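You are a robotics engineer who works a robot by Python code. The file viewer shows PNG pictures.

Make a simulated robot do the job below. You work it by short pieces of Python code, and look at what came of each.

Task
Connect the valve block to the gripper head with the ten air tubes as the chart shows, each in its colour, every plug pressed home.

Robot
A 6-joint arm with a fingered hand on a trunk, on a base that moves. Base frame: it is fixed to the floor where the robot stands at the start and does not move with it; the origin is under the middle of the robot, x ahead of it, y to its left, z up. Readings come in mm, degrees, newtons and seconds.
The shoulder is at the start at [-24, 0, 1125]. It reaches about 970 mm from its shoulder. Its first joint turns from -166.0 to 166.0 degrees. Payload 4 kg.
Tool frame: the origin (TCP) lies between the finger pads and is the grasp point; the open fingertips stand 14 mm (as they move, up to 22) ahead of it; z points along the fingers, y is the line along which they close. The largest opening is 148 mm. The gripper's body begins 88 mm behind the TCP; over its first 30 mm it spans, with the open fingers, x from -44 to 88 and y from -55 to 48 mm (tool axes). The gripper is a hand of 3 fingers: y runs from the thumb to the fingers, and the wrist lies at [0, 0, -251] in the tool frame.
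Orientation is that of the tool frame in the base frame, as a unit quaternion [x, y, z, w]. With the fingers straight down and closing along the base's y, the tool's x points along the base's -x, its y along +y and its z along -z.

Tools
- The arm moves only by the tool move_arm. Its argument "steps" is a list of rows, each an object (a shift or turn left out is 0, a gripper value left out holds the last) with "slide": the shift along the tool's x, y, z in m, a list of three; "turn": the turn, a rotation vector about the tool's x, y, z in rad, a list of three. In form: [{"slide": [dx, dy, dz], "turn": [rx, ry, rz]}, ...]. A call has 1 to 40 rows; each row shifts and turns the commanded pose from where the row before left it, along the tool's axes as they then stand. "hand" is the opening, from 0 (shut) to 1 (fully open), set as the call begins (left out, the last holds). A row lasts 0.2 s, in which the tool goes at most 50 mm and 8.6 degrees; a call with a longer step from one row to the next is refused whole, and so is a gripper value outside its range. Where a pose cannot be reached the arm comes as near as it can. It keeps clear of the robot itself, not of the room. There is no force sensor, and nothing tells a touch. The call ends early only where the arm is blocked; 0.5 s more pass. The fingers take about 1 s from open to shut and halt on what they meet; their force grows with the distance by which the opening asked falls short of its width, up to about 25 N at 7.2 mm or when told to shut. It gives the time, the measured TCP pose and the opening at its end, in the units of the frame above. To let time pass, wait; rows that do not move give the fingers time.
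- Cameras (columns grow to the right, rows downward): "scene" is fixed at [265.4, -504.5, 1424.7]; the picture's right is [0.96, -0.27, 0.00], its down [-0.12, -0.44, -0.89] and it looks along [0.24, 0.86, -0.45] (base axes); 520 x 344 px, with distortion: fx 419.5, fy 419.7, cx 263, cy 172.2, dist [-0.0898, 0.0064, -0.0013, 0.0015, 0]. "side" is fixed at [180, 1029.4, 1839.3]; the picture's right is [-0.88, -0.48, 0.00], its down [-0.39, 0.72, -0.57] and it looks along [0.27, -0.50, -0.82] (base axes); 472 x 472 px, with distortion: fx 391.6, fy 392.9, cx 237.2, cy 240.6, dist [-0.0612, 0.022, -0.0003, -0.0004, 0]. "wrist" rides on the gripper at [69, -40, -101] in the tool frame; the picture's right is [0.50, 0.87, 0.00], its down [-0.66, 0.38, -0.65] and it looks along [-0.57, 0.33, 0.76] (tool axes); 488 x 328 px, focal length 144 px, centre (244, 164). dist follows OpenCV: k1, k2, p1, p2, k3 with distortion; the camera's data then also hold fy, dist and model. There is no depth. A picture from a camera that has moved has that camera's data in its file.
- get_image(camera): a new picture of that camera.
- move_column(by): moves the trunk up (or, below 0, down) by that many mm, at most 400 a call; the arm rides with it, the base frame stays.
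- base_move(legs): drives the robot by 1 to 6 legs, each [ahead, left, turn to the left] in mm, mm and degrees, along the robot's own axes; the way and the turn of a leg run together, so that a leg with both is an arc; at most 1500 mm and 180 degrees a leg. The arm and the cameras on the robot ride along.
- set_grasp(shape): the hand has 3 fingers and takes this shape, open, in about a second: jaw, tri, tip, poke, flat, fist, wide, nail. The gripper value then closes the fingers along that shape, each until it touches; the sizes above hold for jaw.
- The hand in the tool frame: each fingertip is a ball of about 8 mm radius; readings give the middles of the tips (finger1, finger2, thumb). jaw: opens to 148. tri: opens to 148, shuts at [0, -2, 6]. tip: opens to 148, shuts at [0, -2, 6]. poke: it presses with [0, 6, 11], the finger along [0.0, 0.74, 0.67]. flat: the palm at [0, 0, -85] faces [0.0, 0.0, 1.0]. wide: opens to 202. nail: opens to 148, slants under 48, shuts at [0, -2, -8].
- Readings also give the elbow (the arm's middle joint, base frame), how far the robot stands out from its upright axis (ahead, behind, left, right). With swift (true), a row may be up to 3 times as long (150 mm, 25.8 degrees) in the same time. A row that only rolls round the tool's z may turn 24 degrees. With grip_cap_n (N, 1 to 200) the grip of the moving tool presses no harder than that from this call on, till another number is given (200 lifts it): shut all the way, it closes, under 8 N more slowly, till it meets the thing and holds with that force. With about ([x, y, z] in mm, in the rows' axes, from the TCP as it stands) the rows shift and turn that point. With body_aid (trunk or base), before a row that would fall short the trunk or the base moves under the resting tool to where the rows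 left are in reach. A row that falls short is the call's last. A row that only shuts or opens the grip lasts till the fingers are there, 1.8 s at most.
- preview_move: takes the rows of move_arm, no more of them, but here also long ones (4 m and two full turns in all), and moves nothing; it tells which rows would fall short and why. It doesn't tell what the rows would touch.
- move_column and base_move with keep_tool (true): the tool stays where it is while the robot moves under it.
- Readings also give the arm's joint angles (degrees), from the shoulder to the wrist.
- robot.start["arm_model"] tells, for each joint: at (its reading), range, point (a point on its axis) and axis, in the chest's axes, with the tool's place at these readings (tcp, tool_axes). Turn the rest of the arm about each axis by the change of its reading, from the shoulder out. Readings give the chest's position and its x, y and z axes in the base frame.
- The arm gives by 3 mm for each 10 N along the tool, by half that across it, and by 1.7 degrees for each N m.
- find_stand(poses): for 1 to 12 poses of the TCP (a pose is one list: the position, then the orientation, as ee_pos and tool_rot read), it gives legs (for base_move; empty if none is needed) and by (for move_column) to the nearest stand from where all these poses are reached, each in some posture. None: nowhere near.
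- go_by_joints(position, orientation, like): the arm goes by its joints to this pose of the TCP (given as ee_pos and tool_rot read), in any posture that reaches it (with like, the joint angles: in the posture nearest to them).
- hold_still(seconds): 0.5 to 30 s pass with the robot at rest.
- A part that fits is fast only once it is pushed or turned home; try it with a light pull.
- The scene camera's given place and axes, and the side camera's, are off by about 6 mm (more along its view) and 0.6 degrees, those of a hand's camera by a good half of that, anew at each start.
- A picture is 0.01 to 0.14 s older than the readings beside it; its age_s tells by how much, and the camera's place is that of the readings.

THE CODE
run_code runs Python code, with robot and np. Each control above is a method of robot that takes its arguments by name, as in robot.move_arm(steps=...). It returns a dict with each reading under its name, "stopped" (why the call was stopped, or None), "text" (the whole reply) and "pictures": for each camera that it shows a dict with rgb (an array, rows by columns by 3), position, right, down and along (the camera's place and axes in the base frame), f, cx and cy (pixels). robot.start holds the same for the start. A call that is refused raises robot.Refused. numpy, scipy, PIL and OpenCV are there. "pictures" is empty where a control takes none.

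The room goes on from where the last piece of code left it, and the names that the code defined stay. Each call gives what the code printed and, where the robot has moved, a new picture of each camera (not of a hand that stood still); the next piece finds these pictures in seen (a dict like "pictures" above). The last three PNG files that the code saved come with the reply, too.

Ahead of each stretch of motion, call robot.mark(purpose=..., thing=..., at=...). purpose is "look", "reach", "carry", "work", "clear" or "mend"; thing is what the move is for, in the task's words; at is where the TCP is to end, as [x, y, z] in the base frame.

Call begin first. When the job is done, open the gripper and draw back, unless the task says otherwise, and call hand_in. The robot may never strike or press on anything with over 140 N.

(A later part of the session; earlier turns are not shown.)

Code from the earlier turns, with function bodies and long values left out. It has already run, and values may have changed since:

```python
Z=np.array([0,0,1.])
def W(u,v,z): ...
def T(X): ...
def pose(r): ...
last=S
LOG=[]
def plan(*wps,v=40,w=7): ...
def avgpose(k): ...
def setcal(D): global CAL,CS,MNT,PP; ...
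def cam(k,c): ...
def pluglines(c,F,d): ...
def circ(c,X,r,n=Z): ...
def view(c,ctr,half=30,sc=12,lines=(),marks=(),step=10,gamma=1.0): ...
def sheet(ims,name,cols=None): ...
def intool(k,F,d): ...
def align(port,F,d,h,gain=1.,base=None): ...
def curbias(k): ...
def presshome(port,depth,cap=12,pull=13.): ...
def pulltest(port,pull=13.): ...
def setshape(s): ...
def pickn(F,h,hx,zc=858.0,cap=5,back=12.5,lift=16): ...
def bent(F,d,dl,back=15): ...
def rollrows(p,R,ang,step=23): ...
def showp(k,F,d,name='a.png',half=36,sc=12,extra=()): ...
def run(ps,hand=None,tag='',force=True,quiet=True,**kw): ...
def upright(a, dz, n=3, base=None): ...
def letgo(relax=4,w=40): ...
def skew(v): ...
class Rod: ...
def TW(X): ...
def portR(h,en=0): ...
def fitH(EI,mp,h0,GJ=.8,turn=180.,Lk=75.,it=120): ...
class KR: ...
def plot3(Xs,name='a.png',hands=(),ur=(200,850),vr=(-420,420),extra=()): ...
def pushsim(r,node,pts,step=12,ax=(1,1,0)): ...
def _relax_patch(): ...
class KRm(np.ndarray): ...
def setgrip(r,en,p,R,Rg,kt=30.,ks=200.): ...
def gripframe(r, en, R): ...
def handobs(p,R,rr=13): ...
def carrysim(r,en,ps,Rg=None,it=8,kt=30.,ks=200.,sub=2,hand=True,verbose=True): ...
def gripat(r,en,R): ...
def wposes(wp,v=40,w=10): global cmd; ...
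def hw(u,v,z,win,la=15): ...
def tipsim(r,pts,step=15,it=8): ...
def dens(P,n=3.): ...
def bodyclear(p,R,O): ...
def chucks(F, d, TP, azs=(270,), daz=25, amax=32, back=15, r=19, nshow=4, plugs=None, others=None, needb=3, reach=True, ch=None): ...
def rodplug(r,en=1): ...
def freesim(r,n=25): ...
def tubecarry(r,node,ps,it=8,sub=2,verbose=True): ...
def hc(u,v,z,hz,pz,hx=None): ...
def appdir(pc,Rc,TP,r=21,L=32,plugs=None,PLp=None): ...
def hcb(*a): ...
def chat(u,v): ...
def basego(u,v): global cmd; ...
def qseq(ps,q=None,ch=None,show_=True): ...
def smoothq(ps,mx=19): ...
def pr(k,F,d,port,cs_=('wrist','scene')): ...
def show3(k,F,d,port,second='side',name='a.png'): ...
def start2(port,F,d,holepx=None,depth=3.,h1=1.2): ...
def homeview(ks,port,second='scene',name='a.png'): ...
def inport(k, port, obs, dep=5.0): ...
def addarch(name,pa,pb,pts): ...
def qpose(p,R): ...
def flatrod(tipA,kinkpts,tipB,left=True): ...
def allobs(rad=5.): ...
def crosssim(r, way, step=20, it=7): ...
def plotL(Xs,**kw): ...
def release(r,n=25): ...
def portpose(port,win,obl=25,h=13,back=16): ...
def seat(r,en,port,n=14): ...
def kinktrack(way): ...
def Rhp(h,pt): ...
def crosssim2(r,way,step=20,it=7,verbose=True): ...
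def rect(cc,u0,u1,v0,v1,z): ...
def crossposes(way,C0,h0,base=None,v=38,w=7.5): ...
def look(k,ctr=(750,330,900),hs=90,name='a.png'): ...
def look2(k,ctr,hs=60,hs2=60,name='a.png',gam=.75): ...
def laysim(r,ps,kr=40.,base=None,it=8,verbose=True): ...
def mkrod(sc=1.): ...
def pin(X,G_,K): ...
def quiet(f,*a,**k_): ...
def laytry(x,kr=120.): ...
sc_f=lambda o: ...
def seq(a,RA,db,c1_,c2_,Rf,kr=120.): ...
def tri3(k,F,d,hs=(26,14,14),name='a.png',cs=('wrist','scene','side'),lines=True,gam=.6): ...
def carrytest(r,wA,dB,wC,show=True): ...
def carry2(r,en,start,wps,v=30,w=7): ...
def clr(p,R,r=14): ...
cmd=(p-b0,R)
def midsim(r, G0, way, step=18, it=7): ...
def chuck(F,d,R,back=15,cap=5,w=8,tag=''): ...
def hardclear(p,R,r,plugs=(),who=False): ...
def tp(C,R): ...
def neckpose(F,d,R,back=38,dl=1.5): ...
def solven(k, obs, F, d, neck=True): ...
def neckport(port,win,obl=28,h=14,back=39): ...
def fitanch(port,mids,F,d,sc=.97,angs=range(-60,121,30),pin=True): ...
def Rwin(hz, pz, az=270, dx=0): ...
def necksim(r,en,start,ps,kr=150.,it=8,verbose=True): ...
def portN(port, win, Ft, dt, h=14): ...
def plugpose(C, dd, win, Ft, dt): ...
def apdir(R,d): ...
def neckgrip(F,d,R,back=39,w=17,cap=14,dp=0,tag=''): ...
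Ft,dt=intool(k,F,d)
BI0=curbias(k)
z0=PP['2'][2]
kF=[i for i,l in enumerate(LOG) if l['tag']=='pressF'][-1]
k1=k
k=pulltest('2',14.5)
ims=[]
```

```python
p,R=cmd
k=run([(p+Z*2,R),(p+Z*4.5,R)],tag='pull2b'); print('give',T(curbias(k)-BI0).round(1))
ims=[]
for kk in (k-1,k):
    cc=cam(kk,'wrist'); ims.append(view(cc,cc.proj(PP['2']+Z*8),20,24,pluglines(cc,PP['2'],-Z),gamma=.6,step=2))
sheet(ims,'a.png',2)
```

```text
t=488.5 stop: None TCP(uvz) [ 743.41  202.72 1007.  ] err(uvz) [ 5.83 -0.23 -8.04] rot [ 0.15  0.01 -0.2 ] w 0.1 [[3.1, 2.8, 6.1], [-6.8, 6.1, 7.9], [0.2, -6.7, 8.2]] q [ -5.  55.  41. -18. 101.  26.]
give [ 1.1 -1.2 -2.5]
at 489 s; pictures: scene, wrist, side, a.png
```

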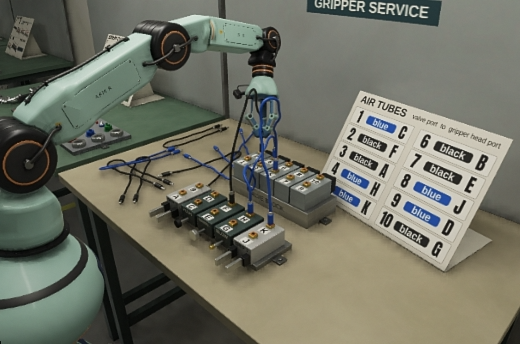

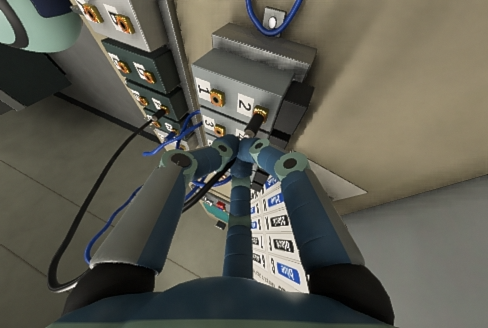

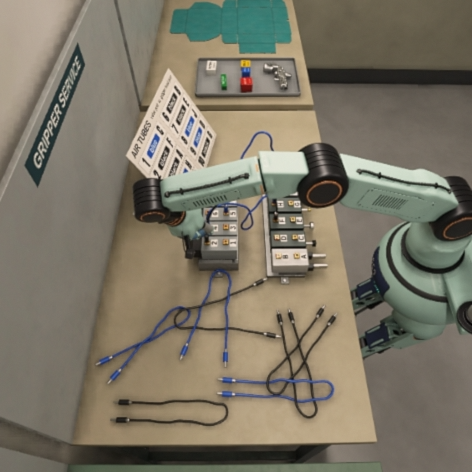

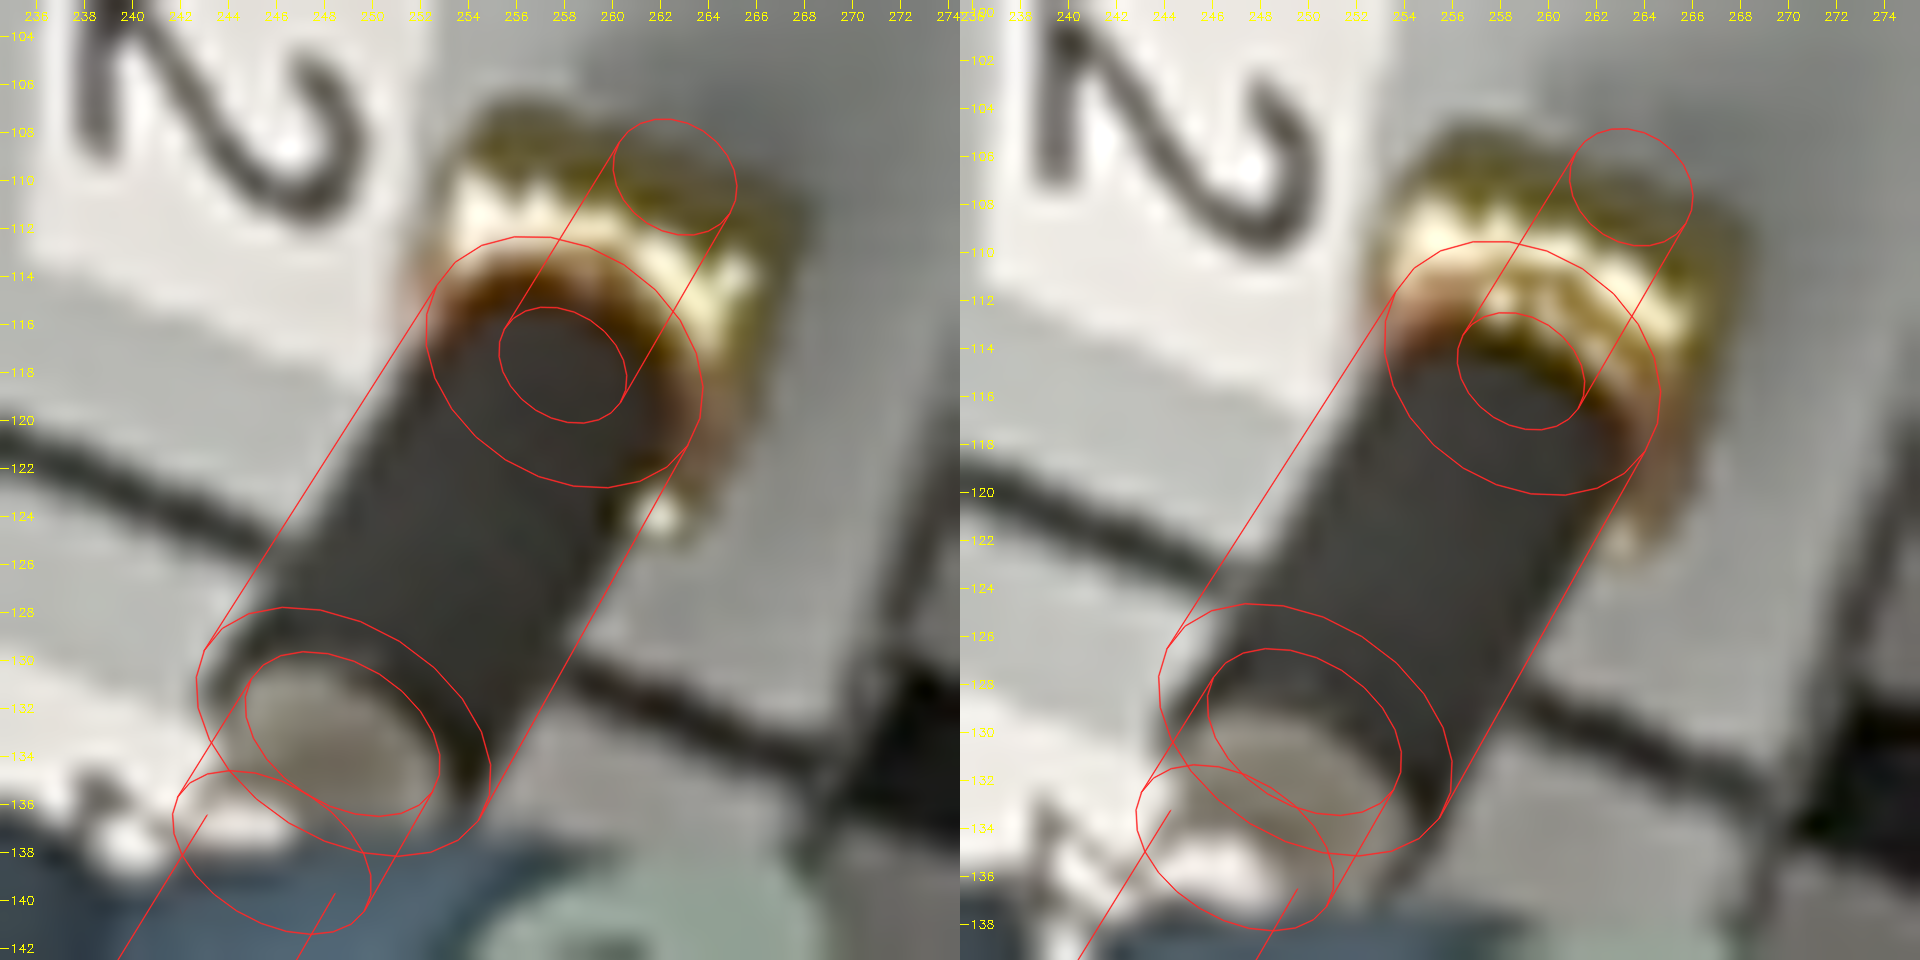

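```python
ims=[];ims2=[]
for pt in ('F','4','H'):
    ka=[i for i,l in enumerate(LOG) if l['tag'].startswith('press'+pt)][-1]; kb=[i for i,l in enumerate(LOG) if l['tag'].startswith('pull'+pt)][-1]
    for kk,L_ in ((ka,ims),(kb,ims2)):
        cc=cam(kk,'wrist'); L_.append(view(cc,cc.proj(PP[pt]+Z*8),18,17,pluglines(cc,PP[pt],-Z),gamma=.6,step=2))
    print(pt,ka,kb,T(avgpose(kb)[0]-avgpose(ka)[0]).round(1),T(LOG[kb]['cmd'][0]-LOG[ka]['cmd'][0]).round(1))
sheet(ims+ims2,'a.png',3)
print([(i,l['tag']) for i,l in enumerate(LOG) if l['tag'].startswith(('press','pull'))])
```

```text
F 210 212 [ 0.1 -0.7  6.3] [ 0.  0. 16.]
4 167 168 [-0.7 -1.1  2.5] [ 0.   0.  10.9]
H 147 148 [-0.6 -0.   0.9] [ 0.   0.  12.5]
[(27, 'presstip'), (55, 'pull'), (76, 'pressK'), (77, 'pullK'), (78, 'pullK'), (96, 'press5'), (97, 'pull5'), (139, 'pullout'), (147, 'pressH'), (148, 'pullH'), (167, 'press4'), (168, 'pull4'), (210, 'pressF'), (211, 'pullF'), (212, 'pullF'), (230, 'press2'), (231, 'pull2'), (232, 'pull2b')]
at 489 s; pictures: a.png
```

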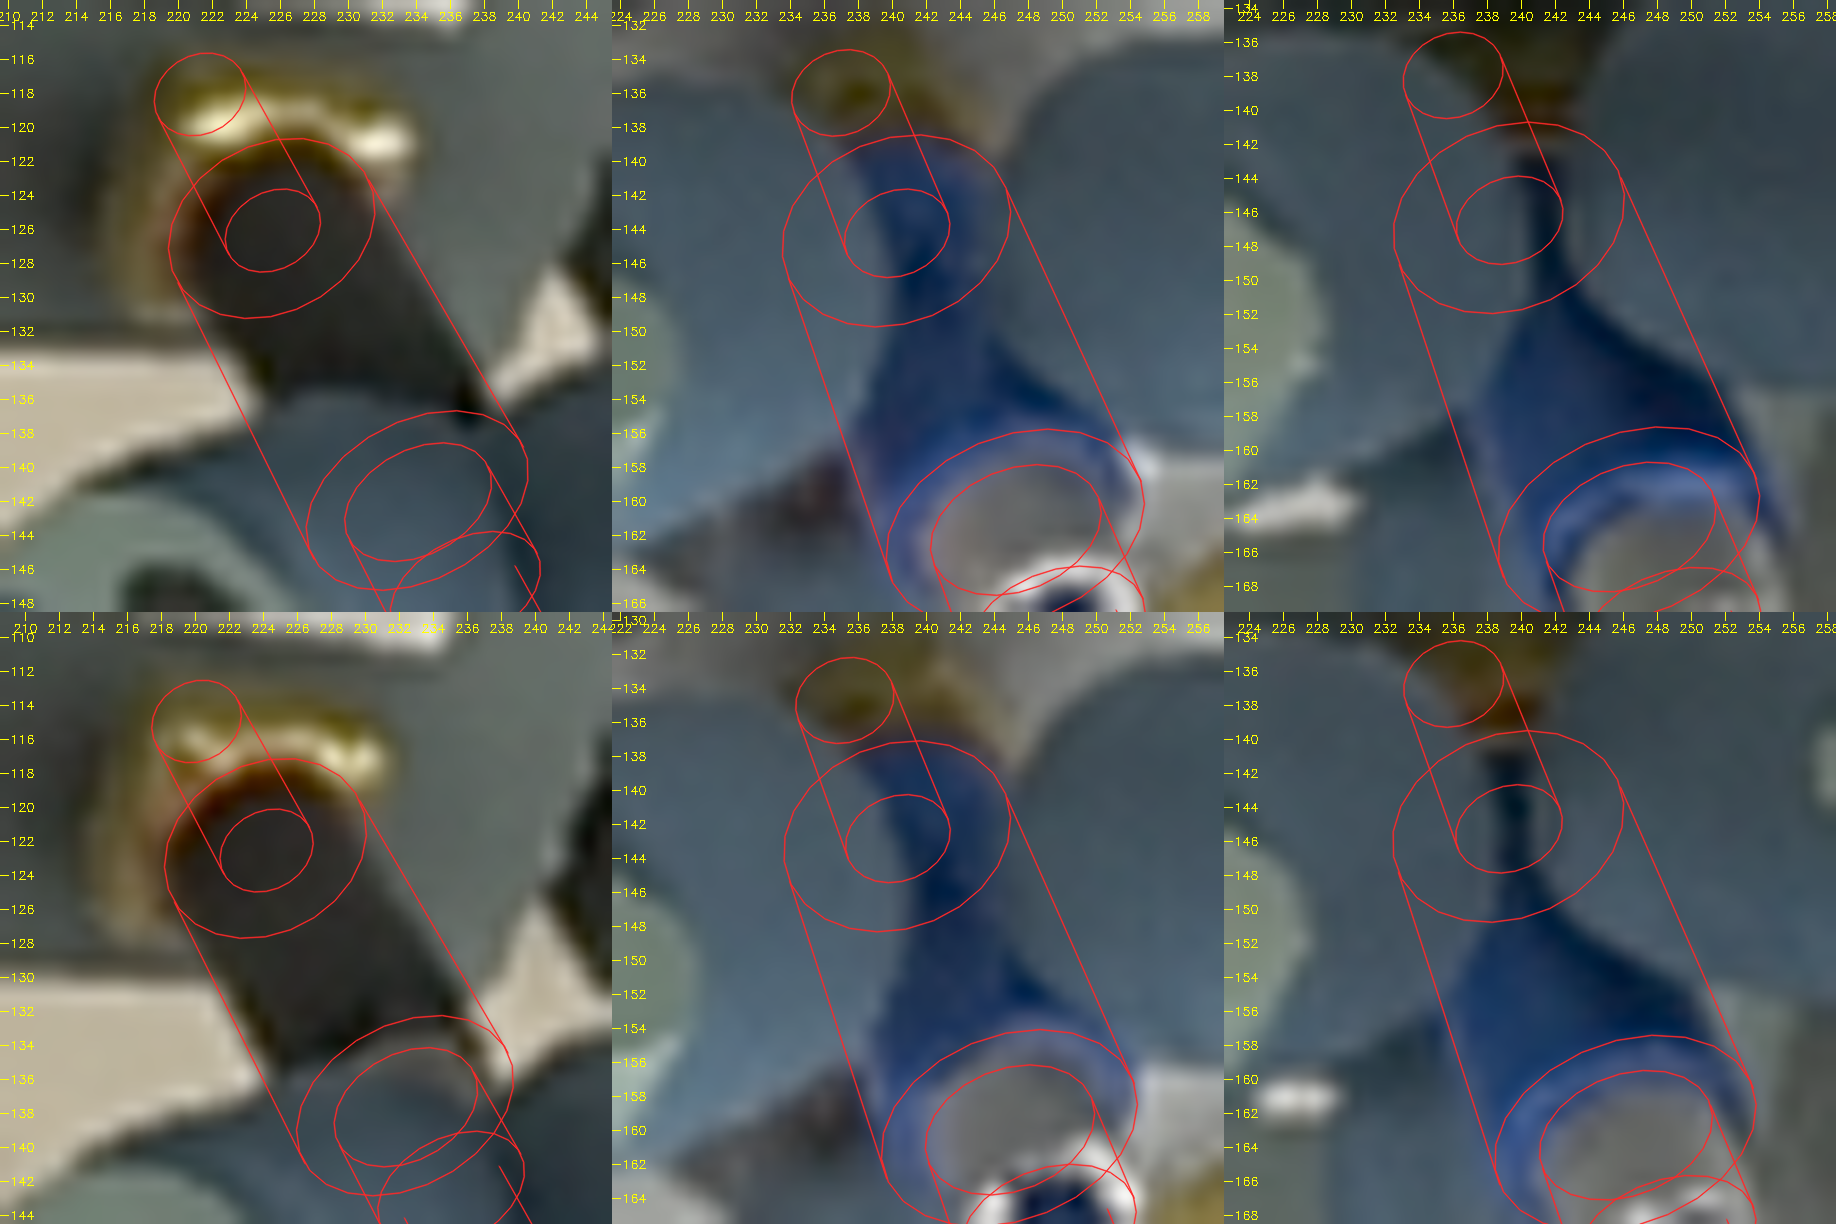

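```python
for a,b in ((70,80),(91,99),(142,150),(162,170),(205,214)):
    print([(i,LOG[i]['tag'],float(T(curbias(i))[2].round(1)),float(T(avgpose(i)[0])[2].round(1))) for i in range(a,b)])
p,R=cmd
robot.mark(purpose='mend',thing='lift the unlatched plug clear of port 2',at=[float(x) for x in p+Z*14])
k=run([(p+Z*2.5,R),(p+Z*5,R)],tag='pull2c'); print('give',T(curbias(k)-BI0).round(1))
ims=[]
for kk in (k-1,k):
    cc=cam(kk,'wrist'); ims.append(view(cc,cc.proj(PP['2']+Z*8),20,24,pluglines(cc,PP['2'],-Z),gamma=.6,step=2))
sheet(ims,'a.png',2)
```

```text
Traceback (most recent call last):
  File "code357", line 2, in <module>
    print([(i,LOG[i]['tag'],float(T(curbias(i))[2].round(1)),float(T(avgpose(i)[0])[2].round(1))) for i in range(a,b)])
                                    ~~~~~~~^^^
  File "code104", line 1, in curbias
    def curbias(k): return avgpose(k)[0]-LOG[k]['cmd'][0]
                           ~~~~~~~^^^
  File "code12", line 11, in avgpose
    e=LOG[k]; p,R=pose(e['r']); c=Cam(e['pics']['wrist']); R2=c.R.T@MR; p2=c.p-R2@MP; p3,R3=fk(qj(e['r']),chest(e['r']))[:2]
                                      ~~~~~~~~~^^^^^^^^^
KeyError: 'wrist'
at 489 s; pictures: none, as the robot has not moved
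```

```python
def gz(i):
    try: p=avgpose(i)[0]
    except KeyError: p=pose(LOG[i]['r'])[0]
    return (i,LOG[i]['tag'],round(float(T(p-LOG[i]['cmd'][0])[2]),1),round(float(T(p)[2]),1))
for a,b in ((71,80),(91,99),(142,150),(162,170),(205,214),(223,233)):
    print([gz(i) for i in range(a,b)])
```

```text
[(71, 'insK', 1.1, 946.3), (72, 'alignK', -1.2, 949.9), (73, 'insK', -0.9, 945.5), (74, 'insK', 1.5, 938.9), (75, 'insK', 1.9, 932.3), (76, 'pressK', 4.7, 932.1), (77, 'pullK', -3.2, 934.7), (78, 'pullK', -4.5, 936.4), (79, 'relax', -2.9, 935.0)]
[(91, 'atB', -3.4, 692.1), (92, 'chuckB', -3.6, 693.3), (93, 'hover5', -2.1, 996.9), (94, 'align5', -3.0, 988.1), (95, 'ins5', -1.1, 983.0), (96, 'press5', 3.3, 968.9), (97, 'pull5', -6.8, 971.3), (98, 'relax', -2.5, 971.6)]
[(142, 'insH', 1.3, 943.7), (143, 'unload', -2.5, 945.7), (144, 'insH', -1.3, 942.9), (145, 'insH', 0.7, 938.4), (146, 'insH', 1.5, 935.6), (147, 'pressH', 5.1, 929.2), (148, 'pullH', -6.5, 930.0), (149, 'relax', -3.0, 929.6)]
[(162, 'hover4', -2.8, 998.1), (163, 'align4', -2.2, 989.2), (164, 'ins4', -1.8, 982.4), (165, 'ins4', 2.6, 978.4), (166, 'ins4', 3.3, 974.1), (167, 'press4', 4.2, 967.4), (168, 'pull4', -4.3, 969.9), (169, 'relax', -2.4, 969.8)]
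[(205, 'shutNeck', -3.6, 906.0), (206, 'carryF', -3.3, 989.4), (207, 'alignF', -3.0, 979.0), (208, 'insF', -1.9, 971.9), (209, 'insF', -0.7, 964.1), (210, 'pressF', 3.1, 957.3), (211, 'pullF', -3.9, 961.9), (212, 'pullF', -6.7, 963.6), (213, 'relax', -4.0, 962.3)]
[(223, 'lift2', -3.9, 919.3), (224, 'to2', -5.1, 1031.6), (225, 'align2', -5.0, 1019.2), (226, 'in2', -1.2, 1014.6), (227, 'slide2', -4.2, 1014.8), (228, 'in2b', -3.0, 1012.5), (229, 'in2c', -0.7, 1005.8), (230, 'press2', 2.1, 998.2), (231, 'pull2', -6.3, 1004.2), (232, 'pull2b', -7.5, 1007.6)]
at 489 s; pictures: none, as the robot has not moved
```

```python
p,R=cmd
robot.mark(purpose='mend',thing='lift the unlatched plug clear of port 2',at=[float(x) for x in p+Z*14])
k=run([(p+Z*2.5,R),(p+Z*5,R)],tag='pull2c'); print('give',T(curbias(k)-BI0).round(1))
ims=[]
for kk in (k-1,k):
    cc=cam(kk,'wrist'); ims.append(view(cc,cc.proj(PP['2']+Z*8),20,24,pluglines(cc,PP['2'],-Z),gamma=.6,step=2))
sheet(ims,'a.png',2)
```

```text
t=489.5 stop: None TCP(uvz) [ 741.92  204.36 1016.2 ] err(uvz) [ 4.34  1.41 -3.84] rot [-0.06 -0.04 -0.06] w 0.1 [[3.1, 2.8, 6.1], [-6.8, 6.1, 7.9], [-0.3, -7.2, 7.1]] q [ -5.  54.  39. -18. 102.  26.]
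give [ 0.8 -0.5  2. ]
at 490 s; pictures: scene, wrist, side, a.png
```

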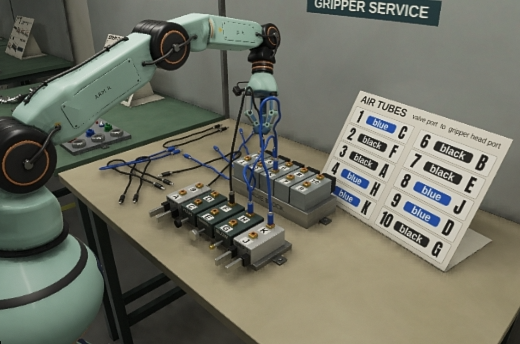

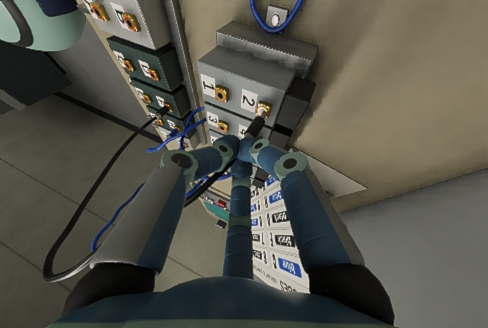

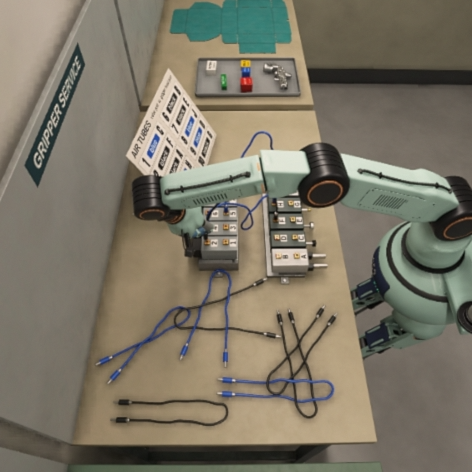

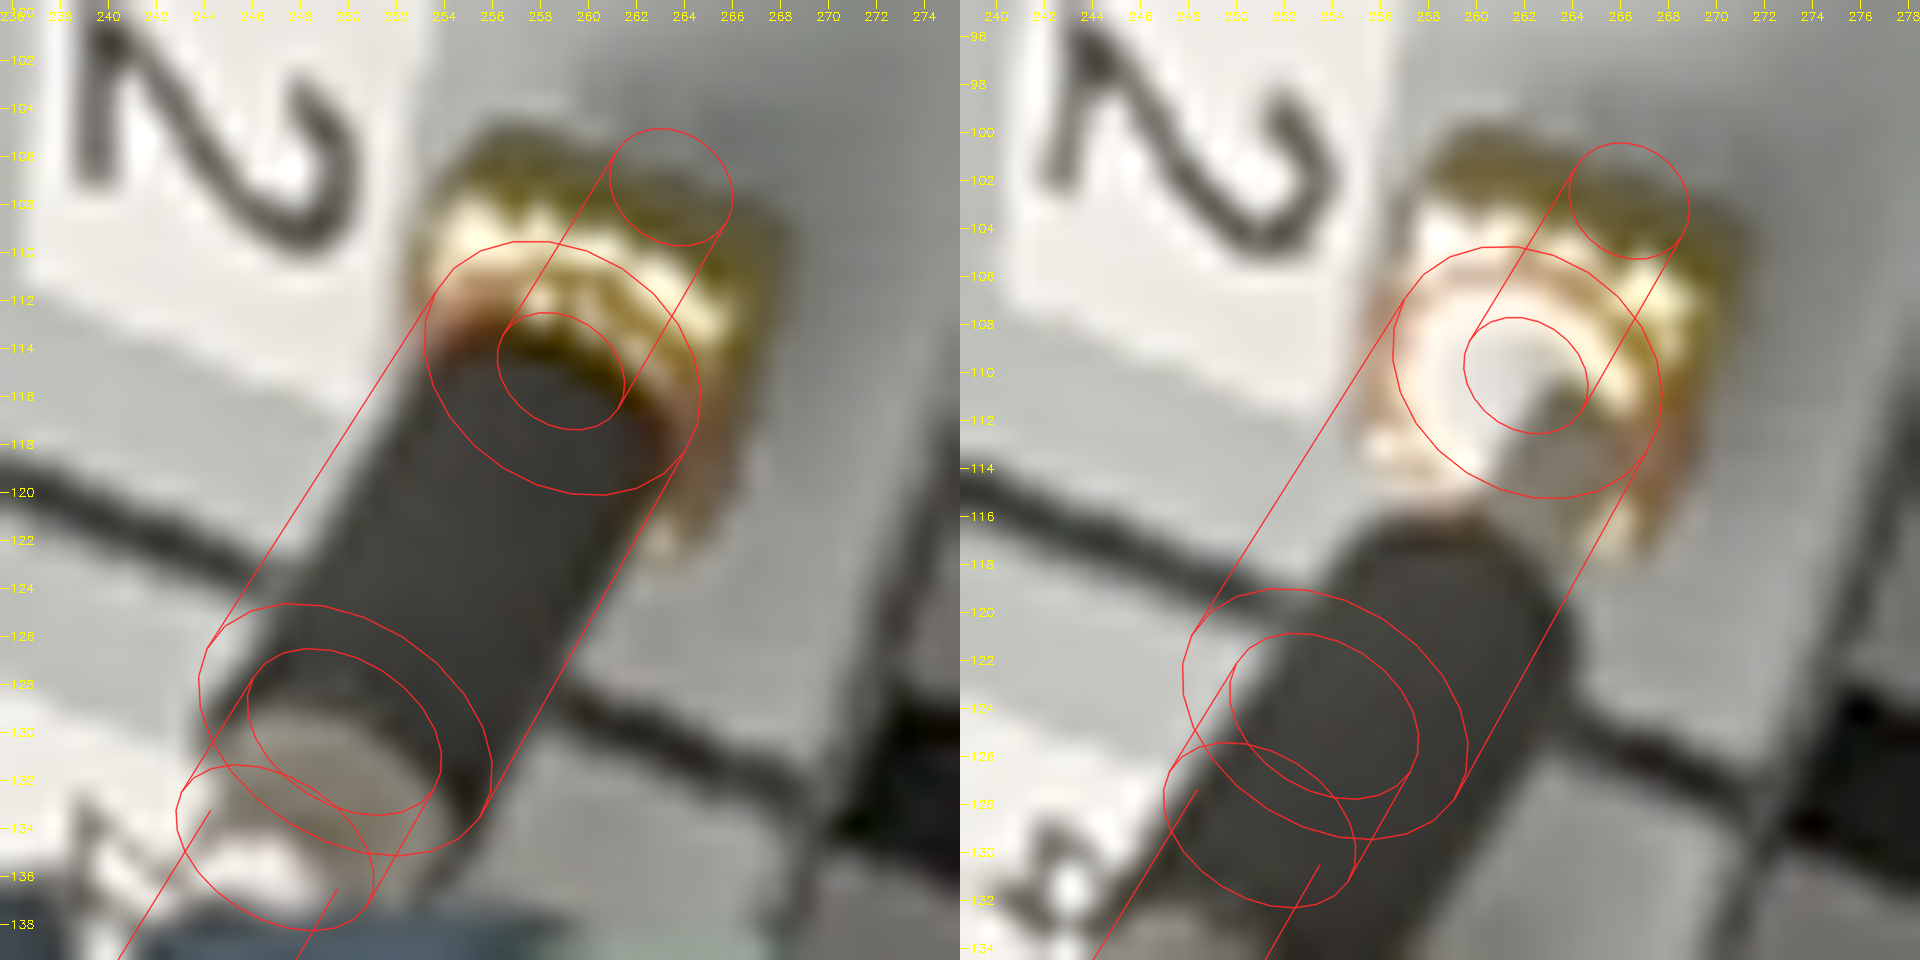

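```python
cc=cam(k,'wrist'); off=cc.onz(np.array((263.7,113.1)),z0)-cc.onz(np.array((262.0,110.7)),z0); print(T(off))
p,R=cmd
k=run([(p+Z*3.5,R),(p+Z*6-off*.7,R)],tag='clear2',grip_cap_n=18); print('give',T(curbias(k)-BI0).round(1))
p,R=avgpose(k); F,d=p+R@Ft,R@dt
tri3(k,F,d,(20,12,12)); pr(k,F,d,'2',('wrist','scene','side'))
```

```text
[ 2.52 -2.19  0.  ]
t=490.5 stop: None TCP(uvz) [ 740.64  205.54 1022.2 ] err(uvz) [ 4.82  1.06 -3.84] rot [-0.06 -0.04 -0.06] w 0.1 [[3.1, 2.8, 6.1], [-6.8, 6.1, 7.9], [-0.3, -7.2, 7.1]] q [ -5.  54.  40. -18. 102.  26.]
give [ 0.5 -0.6  1.4]
wrist {'tip': (262.6, 110.9), 'front': (257.8, 119.0), 'rear': (248.3, 134.9), 'end': (245.3, 140.0)}
scene {'tip': (260.2, 149.1), 'front': (260.2, 144.4), 'rear': (260.2, 136.3), 'end': (260.2, 133.9)}
side {'tip': (206.6, 240.6), 'front': (206.3, 237.6), 'rear': (205.8, 232.3), 'end': (205.6, 230.7)}
wrist {'tip': (262.6, 110.9), 'front': (257.8, 119.0), 'rear': (248.3, 134.9), 'end': (245.3, 140.0)} hole [265.2 109.1]
scene {'tip': (260.2, 149.1), 'front': (260.2, 144.4), 'rear': (260.2, 136.3), 'end': (260.2, 133.9)} hole [261.  151.3]
side {'tip': (206.6, 240.6), 'front': (206.3, 237.6), 'rear': (205.8, 232.3), 'end': (205.6, 230.7)} hole [206.4 241.4]
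at 490 s; pictures: scene, wrist, side, a.png
```

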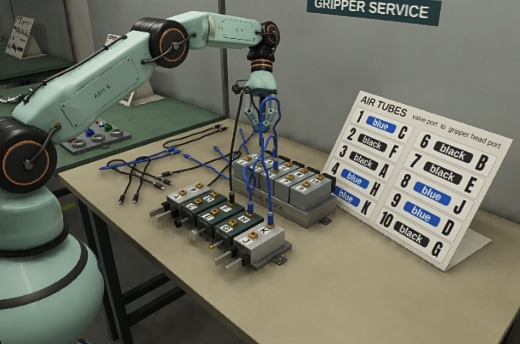

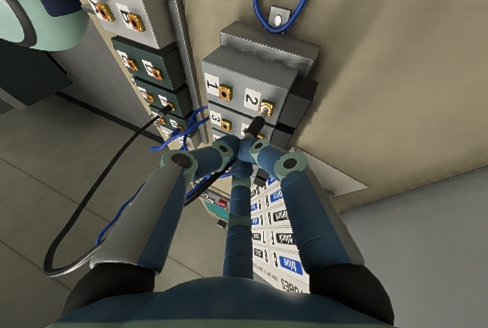

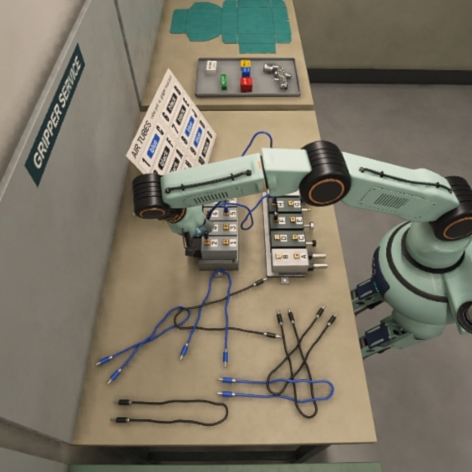

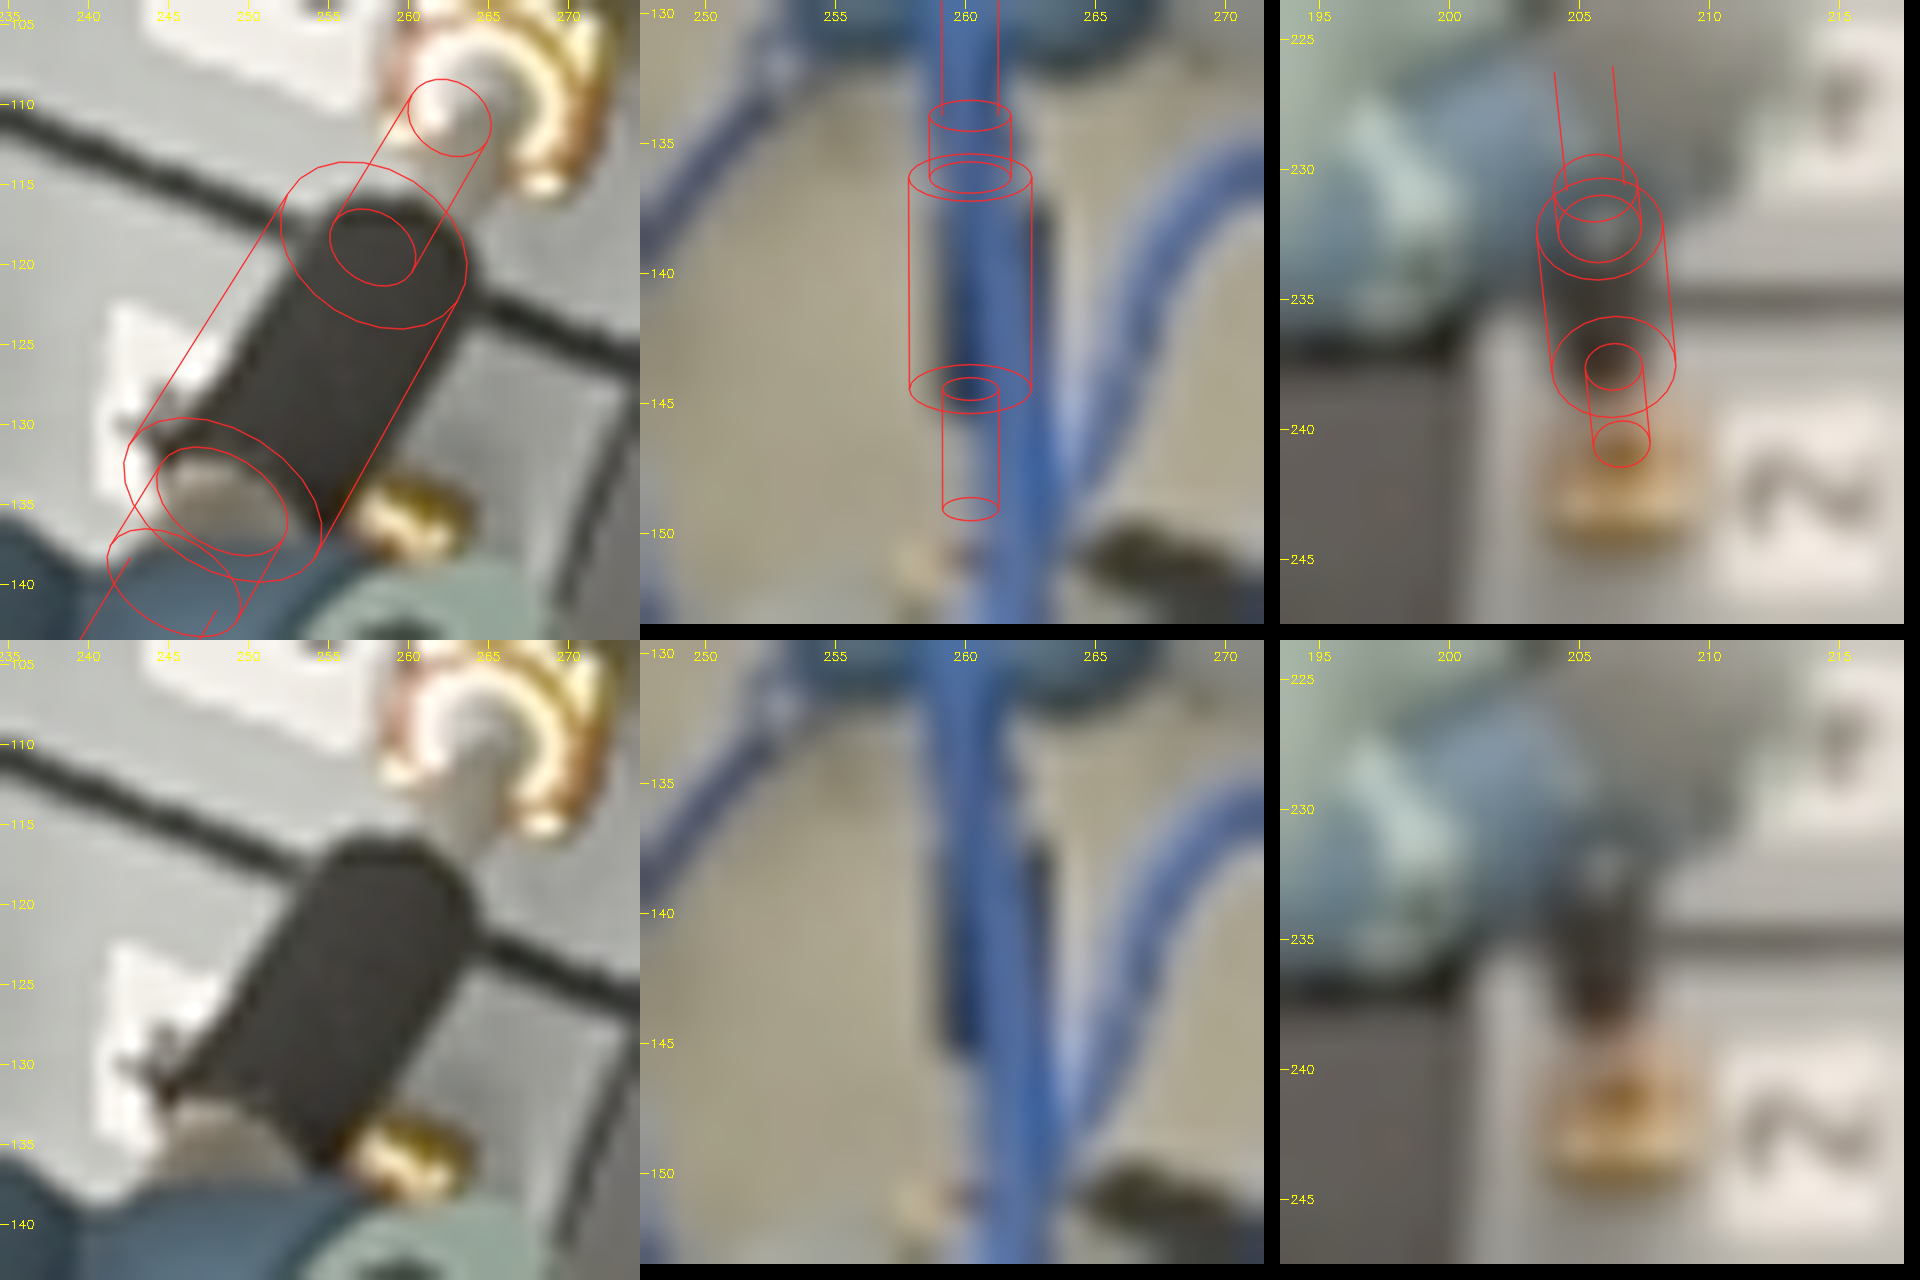

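```python
F,d=solven(k,[('wrist','front',(259.1,121.0)),('wrist','tip',(264.6,112.6),1.),('wrist','rear',(249.0,136.2)),('scene','front',(261.2,144.9),.4),('scene','rear',(261.1,136.8),.5),('side','front',(205.9,237.4),.5)],F,d)
print(T(F+14*d)-T(PP['2']),T(d)); Ft,dt=intool(k,F,d)
cc=cam(k,'wrist'); print('hole',T(cc.onz(np.array((265.1,110.0)),z0))-T(PP['2']))
tri3(k,F,d,(20,12,12))
```

```text
res [-0.  -0.4 -0.5  0.4  0.5 -0.3  0.1 -0.4 -0.4 -0.3 -0.3 -0.7  0.1  1.2  0. ] back 47.4
[ 1.01 -0.67  5.92] [ 0.04 -0.   -1.  ]
in tool F [17.74 12.3  48.92] d [0.44 0.25 0.86] a' 59 az 30
hole [ 0.13 -1.23  0.  ]
wrist {'tip': (264.1, 113.0), 'front': (259.1, 120.8), 'rear': (249.2, 136.1), 'end': (246.1, 140.9)}
scene {'tip': (261.4, 149.3), 'front': (261.2, 144.7), 'rear': (260.9, 136.7), 'end': (260.8, 134.3)}
side {'tip': (205.9, 240.0), 'front': (205.7, 237.0), 'rear': (205.5, 231.8), 'end': (205.4, 230.3)}
at 490 s; pictures: a.png
```

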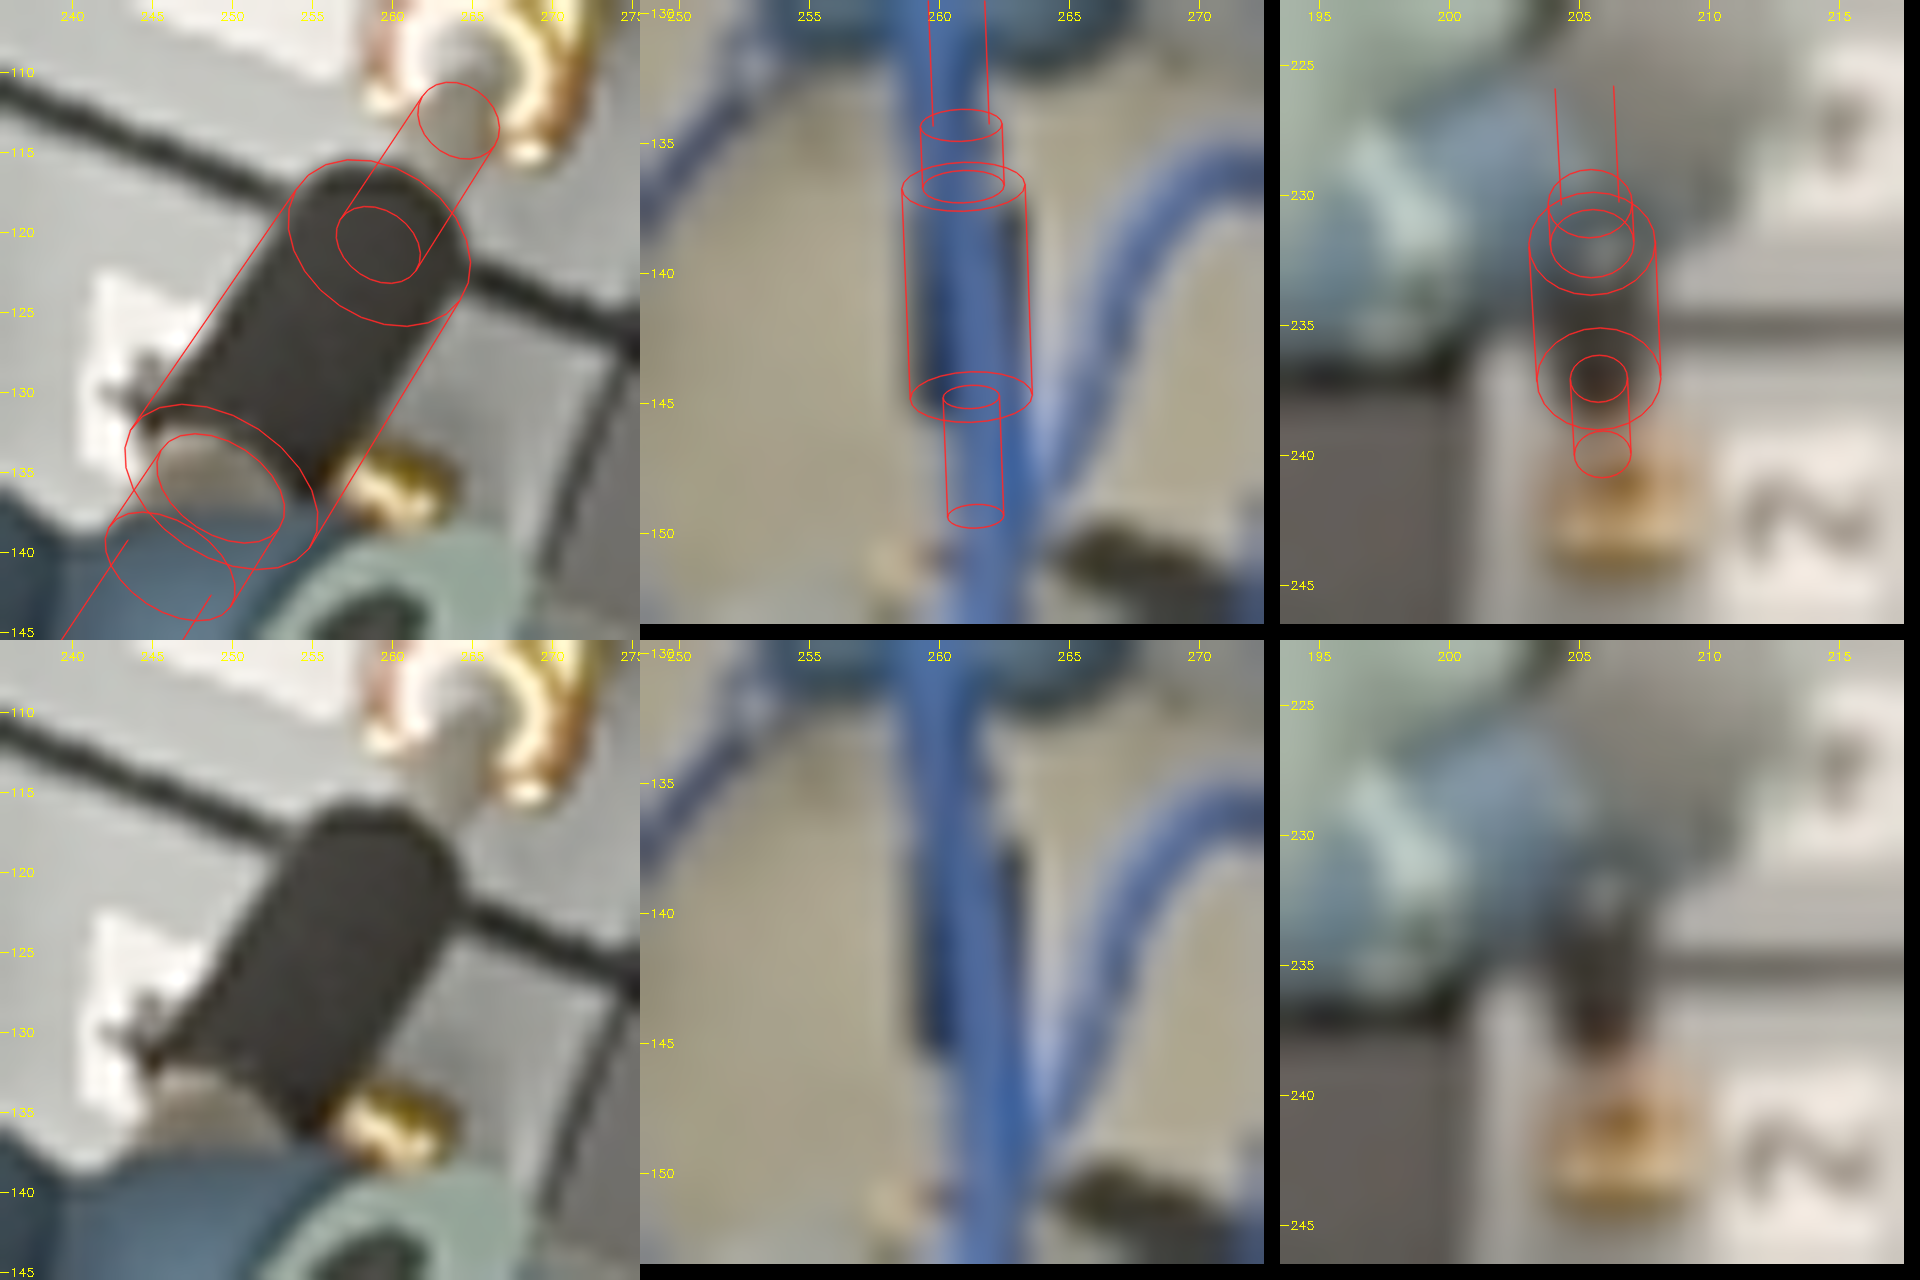

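```python
p,R=align('2',F,d,1.5,.85); p=p+W(.3,-.2,0)
robot.mark(purpose='work',thing='press the black plug into port 2 again',at=[float(x) for x in p-Z*20])
k=run(plan((p,R),v=3,w=1.5),tag='align2'); print('bias',T(curbias(k)-BI0).round(1))
p,R=avgpose(k); F,d=p+R@Ft,R@dt
print(T(F+14*d)-T(PP['2']),T(d))
cc=cam(k,'wrist'); L=pluglines(cc,F,d)+[(circ(cc,PP['2'],3.2),(0,255,255))]
sheet([view(cc,(260,117),14,34,L,gamma=.9,step=2),view(cc,(260,117),14,34,gamma=.9,step=2)],'a.png',2); pr(k,F,d,'2',('wrist',))
```

```text
t=491.3 stop: None TCP(uvz) [ 741.8   205.57 1018.8 ] err(uvz) [ 4.47  0.78 -2.91] rot [-0.11  0.06 -0.05] w 0.1 [[3.1, 2.8, 6.1], [-6.8, 6.1, 7.9], [-0.3, -7.2, 7.1]] q [ -5.  57.  35. -18. 106.  24.]
bias [-0.  -1.2  1.6]
[-0.2  -0.86  1.93] [ 0. -0. -1.]
wrist {'tip': (264.1, 113.0), 'front': (259.1, 120.8), 'rear': (249.2, 136.1), 'end': (246.1, 140.9)} hole [265.1 111.5]
at 491 s; pictures: scene, wrist, side, a.png
```

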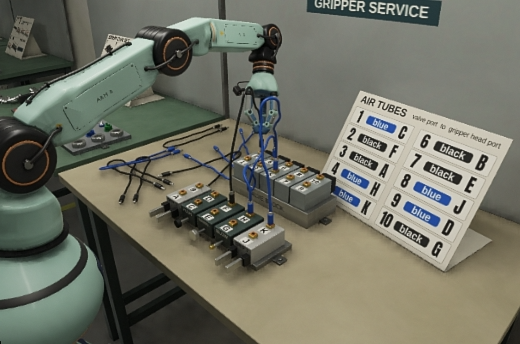

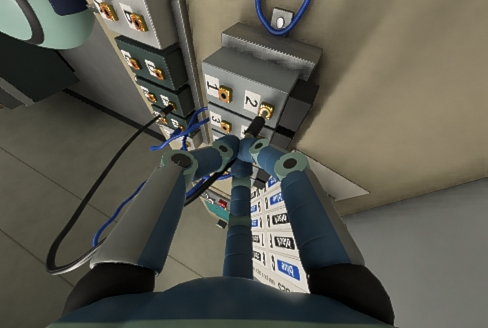

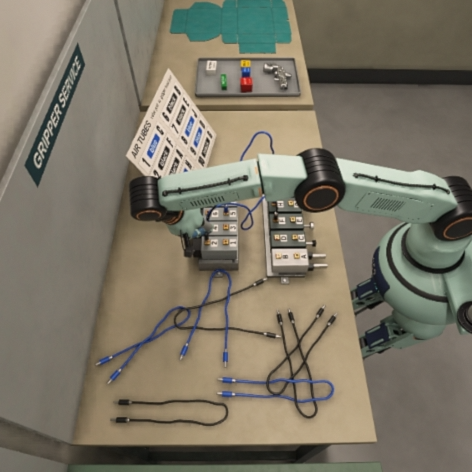

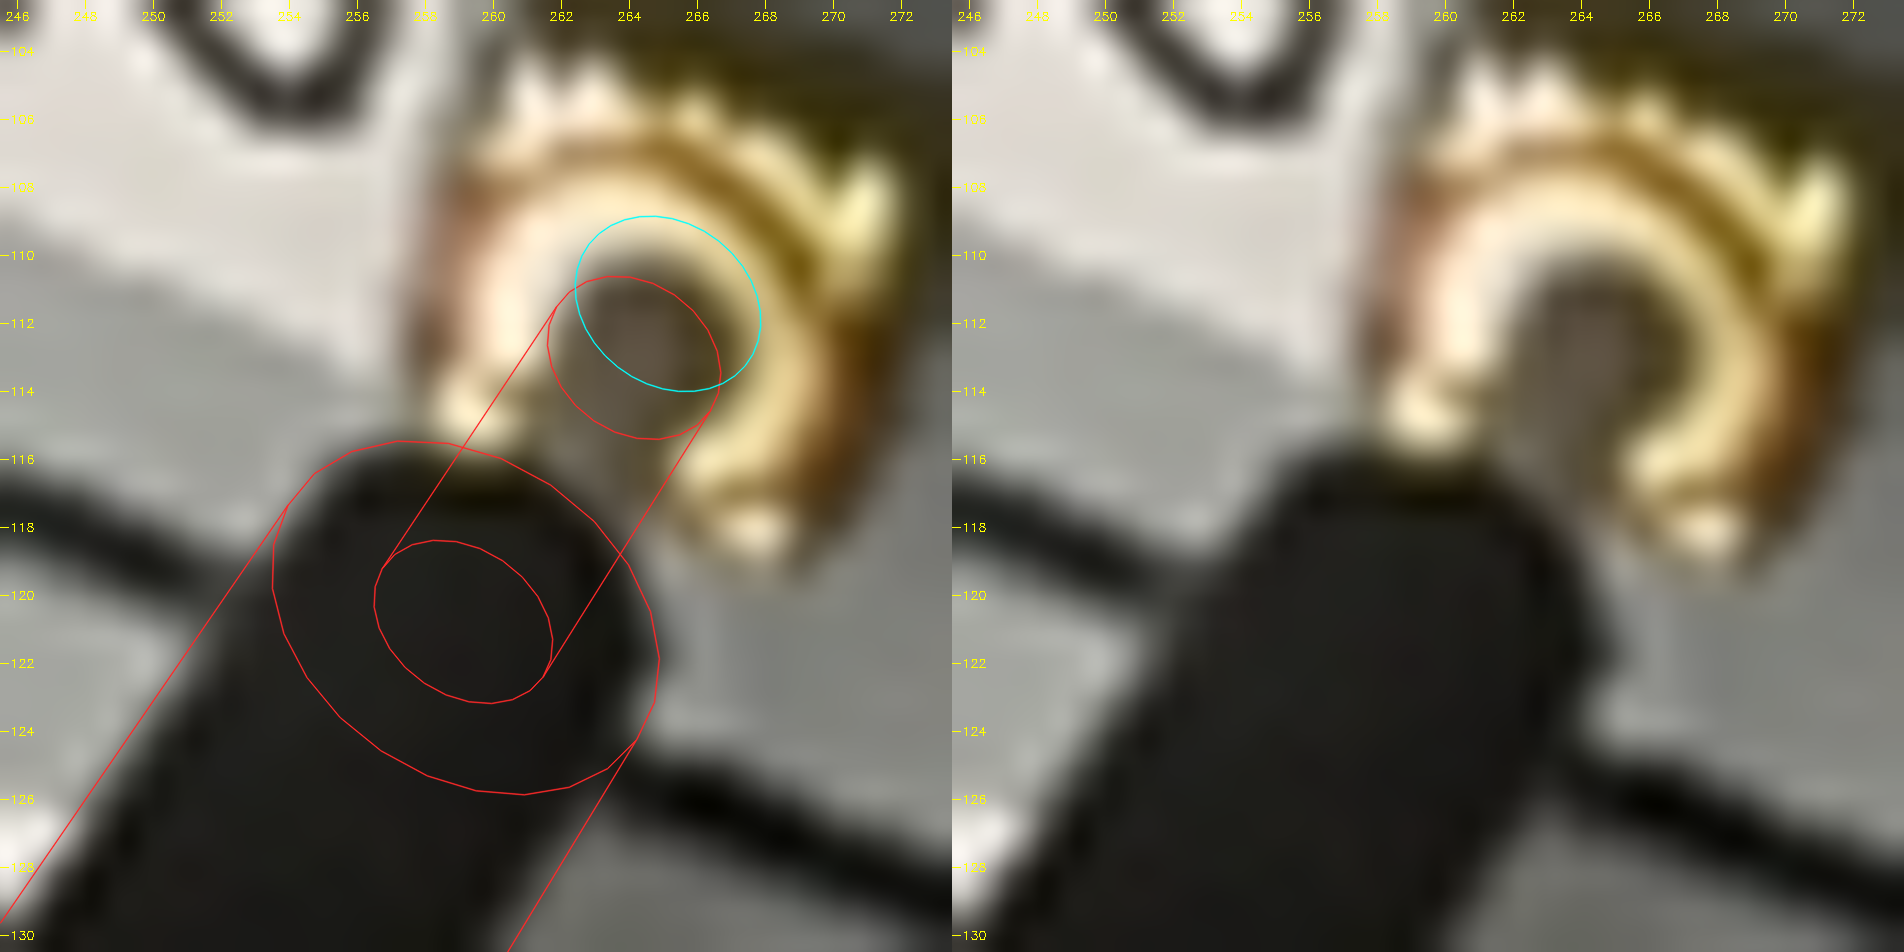

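```python
BI0=curbias(k); p,R=cmd
k=run([(p-Z*t+W(.2,.2,0)*t/7,R) for t in (1.5,3,5,7)],tag='in2d'); print('give',T(curbias(k)-BI0).round(1))
cc=cam(k,'wrist'); L=pluglines(cc,PP['2'],-Z)
sheet([view(cc,(256,122),20,24,L,gamma=.7,step=2),view(cc,(256,122),20,24,gamma=.9,step=2)],'a.png',2)
```

```text
t=492.4 stop: None TCP(uvz) [ 741.55  204.91 1012.5 ] err(uvz) [ 4.02 -0.08 -2.21] rot [-0.15  0.19  0.02] w 0.1 [[3.1, 2.8, 6.1], [-6.8, 6.1, 7.9], [-0.3, -7.2, 7.1]] q [ -5.  57.  35. -18. 105.  24.]
give [-0.2 -0.1  1.4]
at 492 s; pictures: scene, wrist, side, a.png
```

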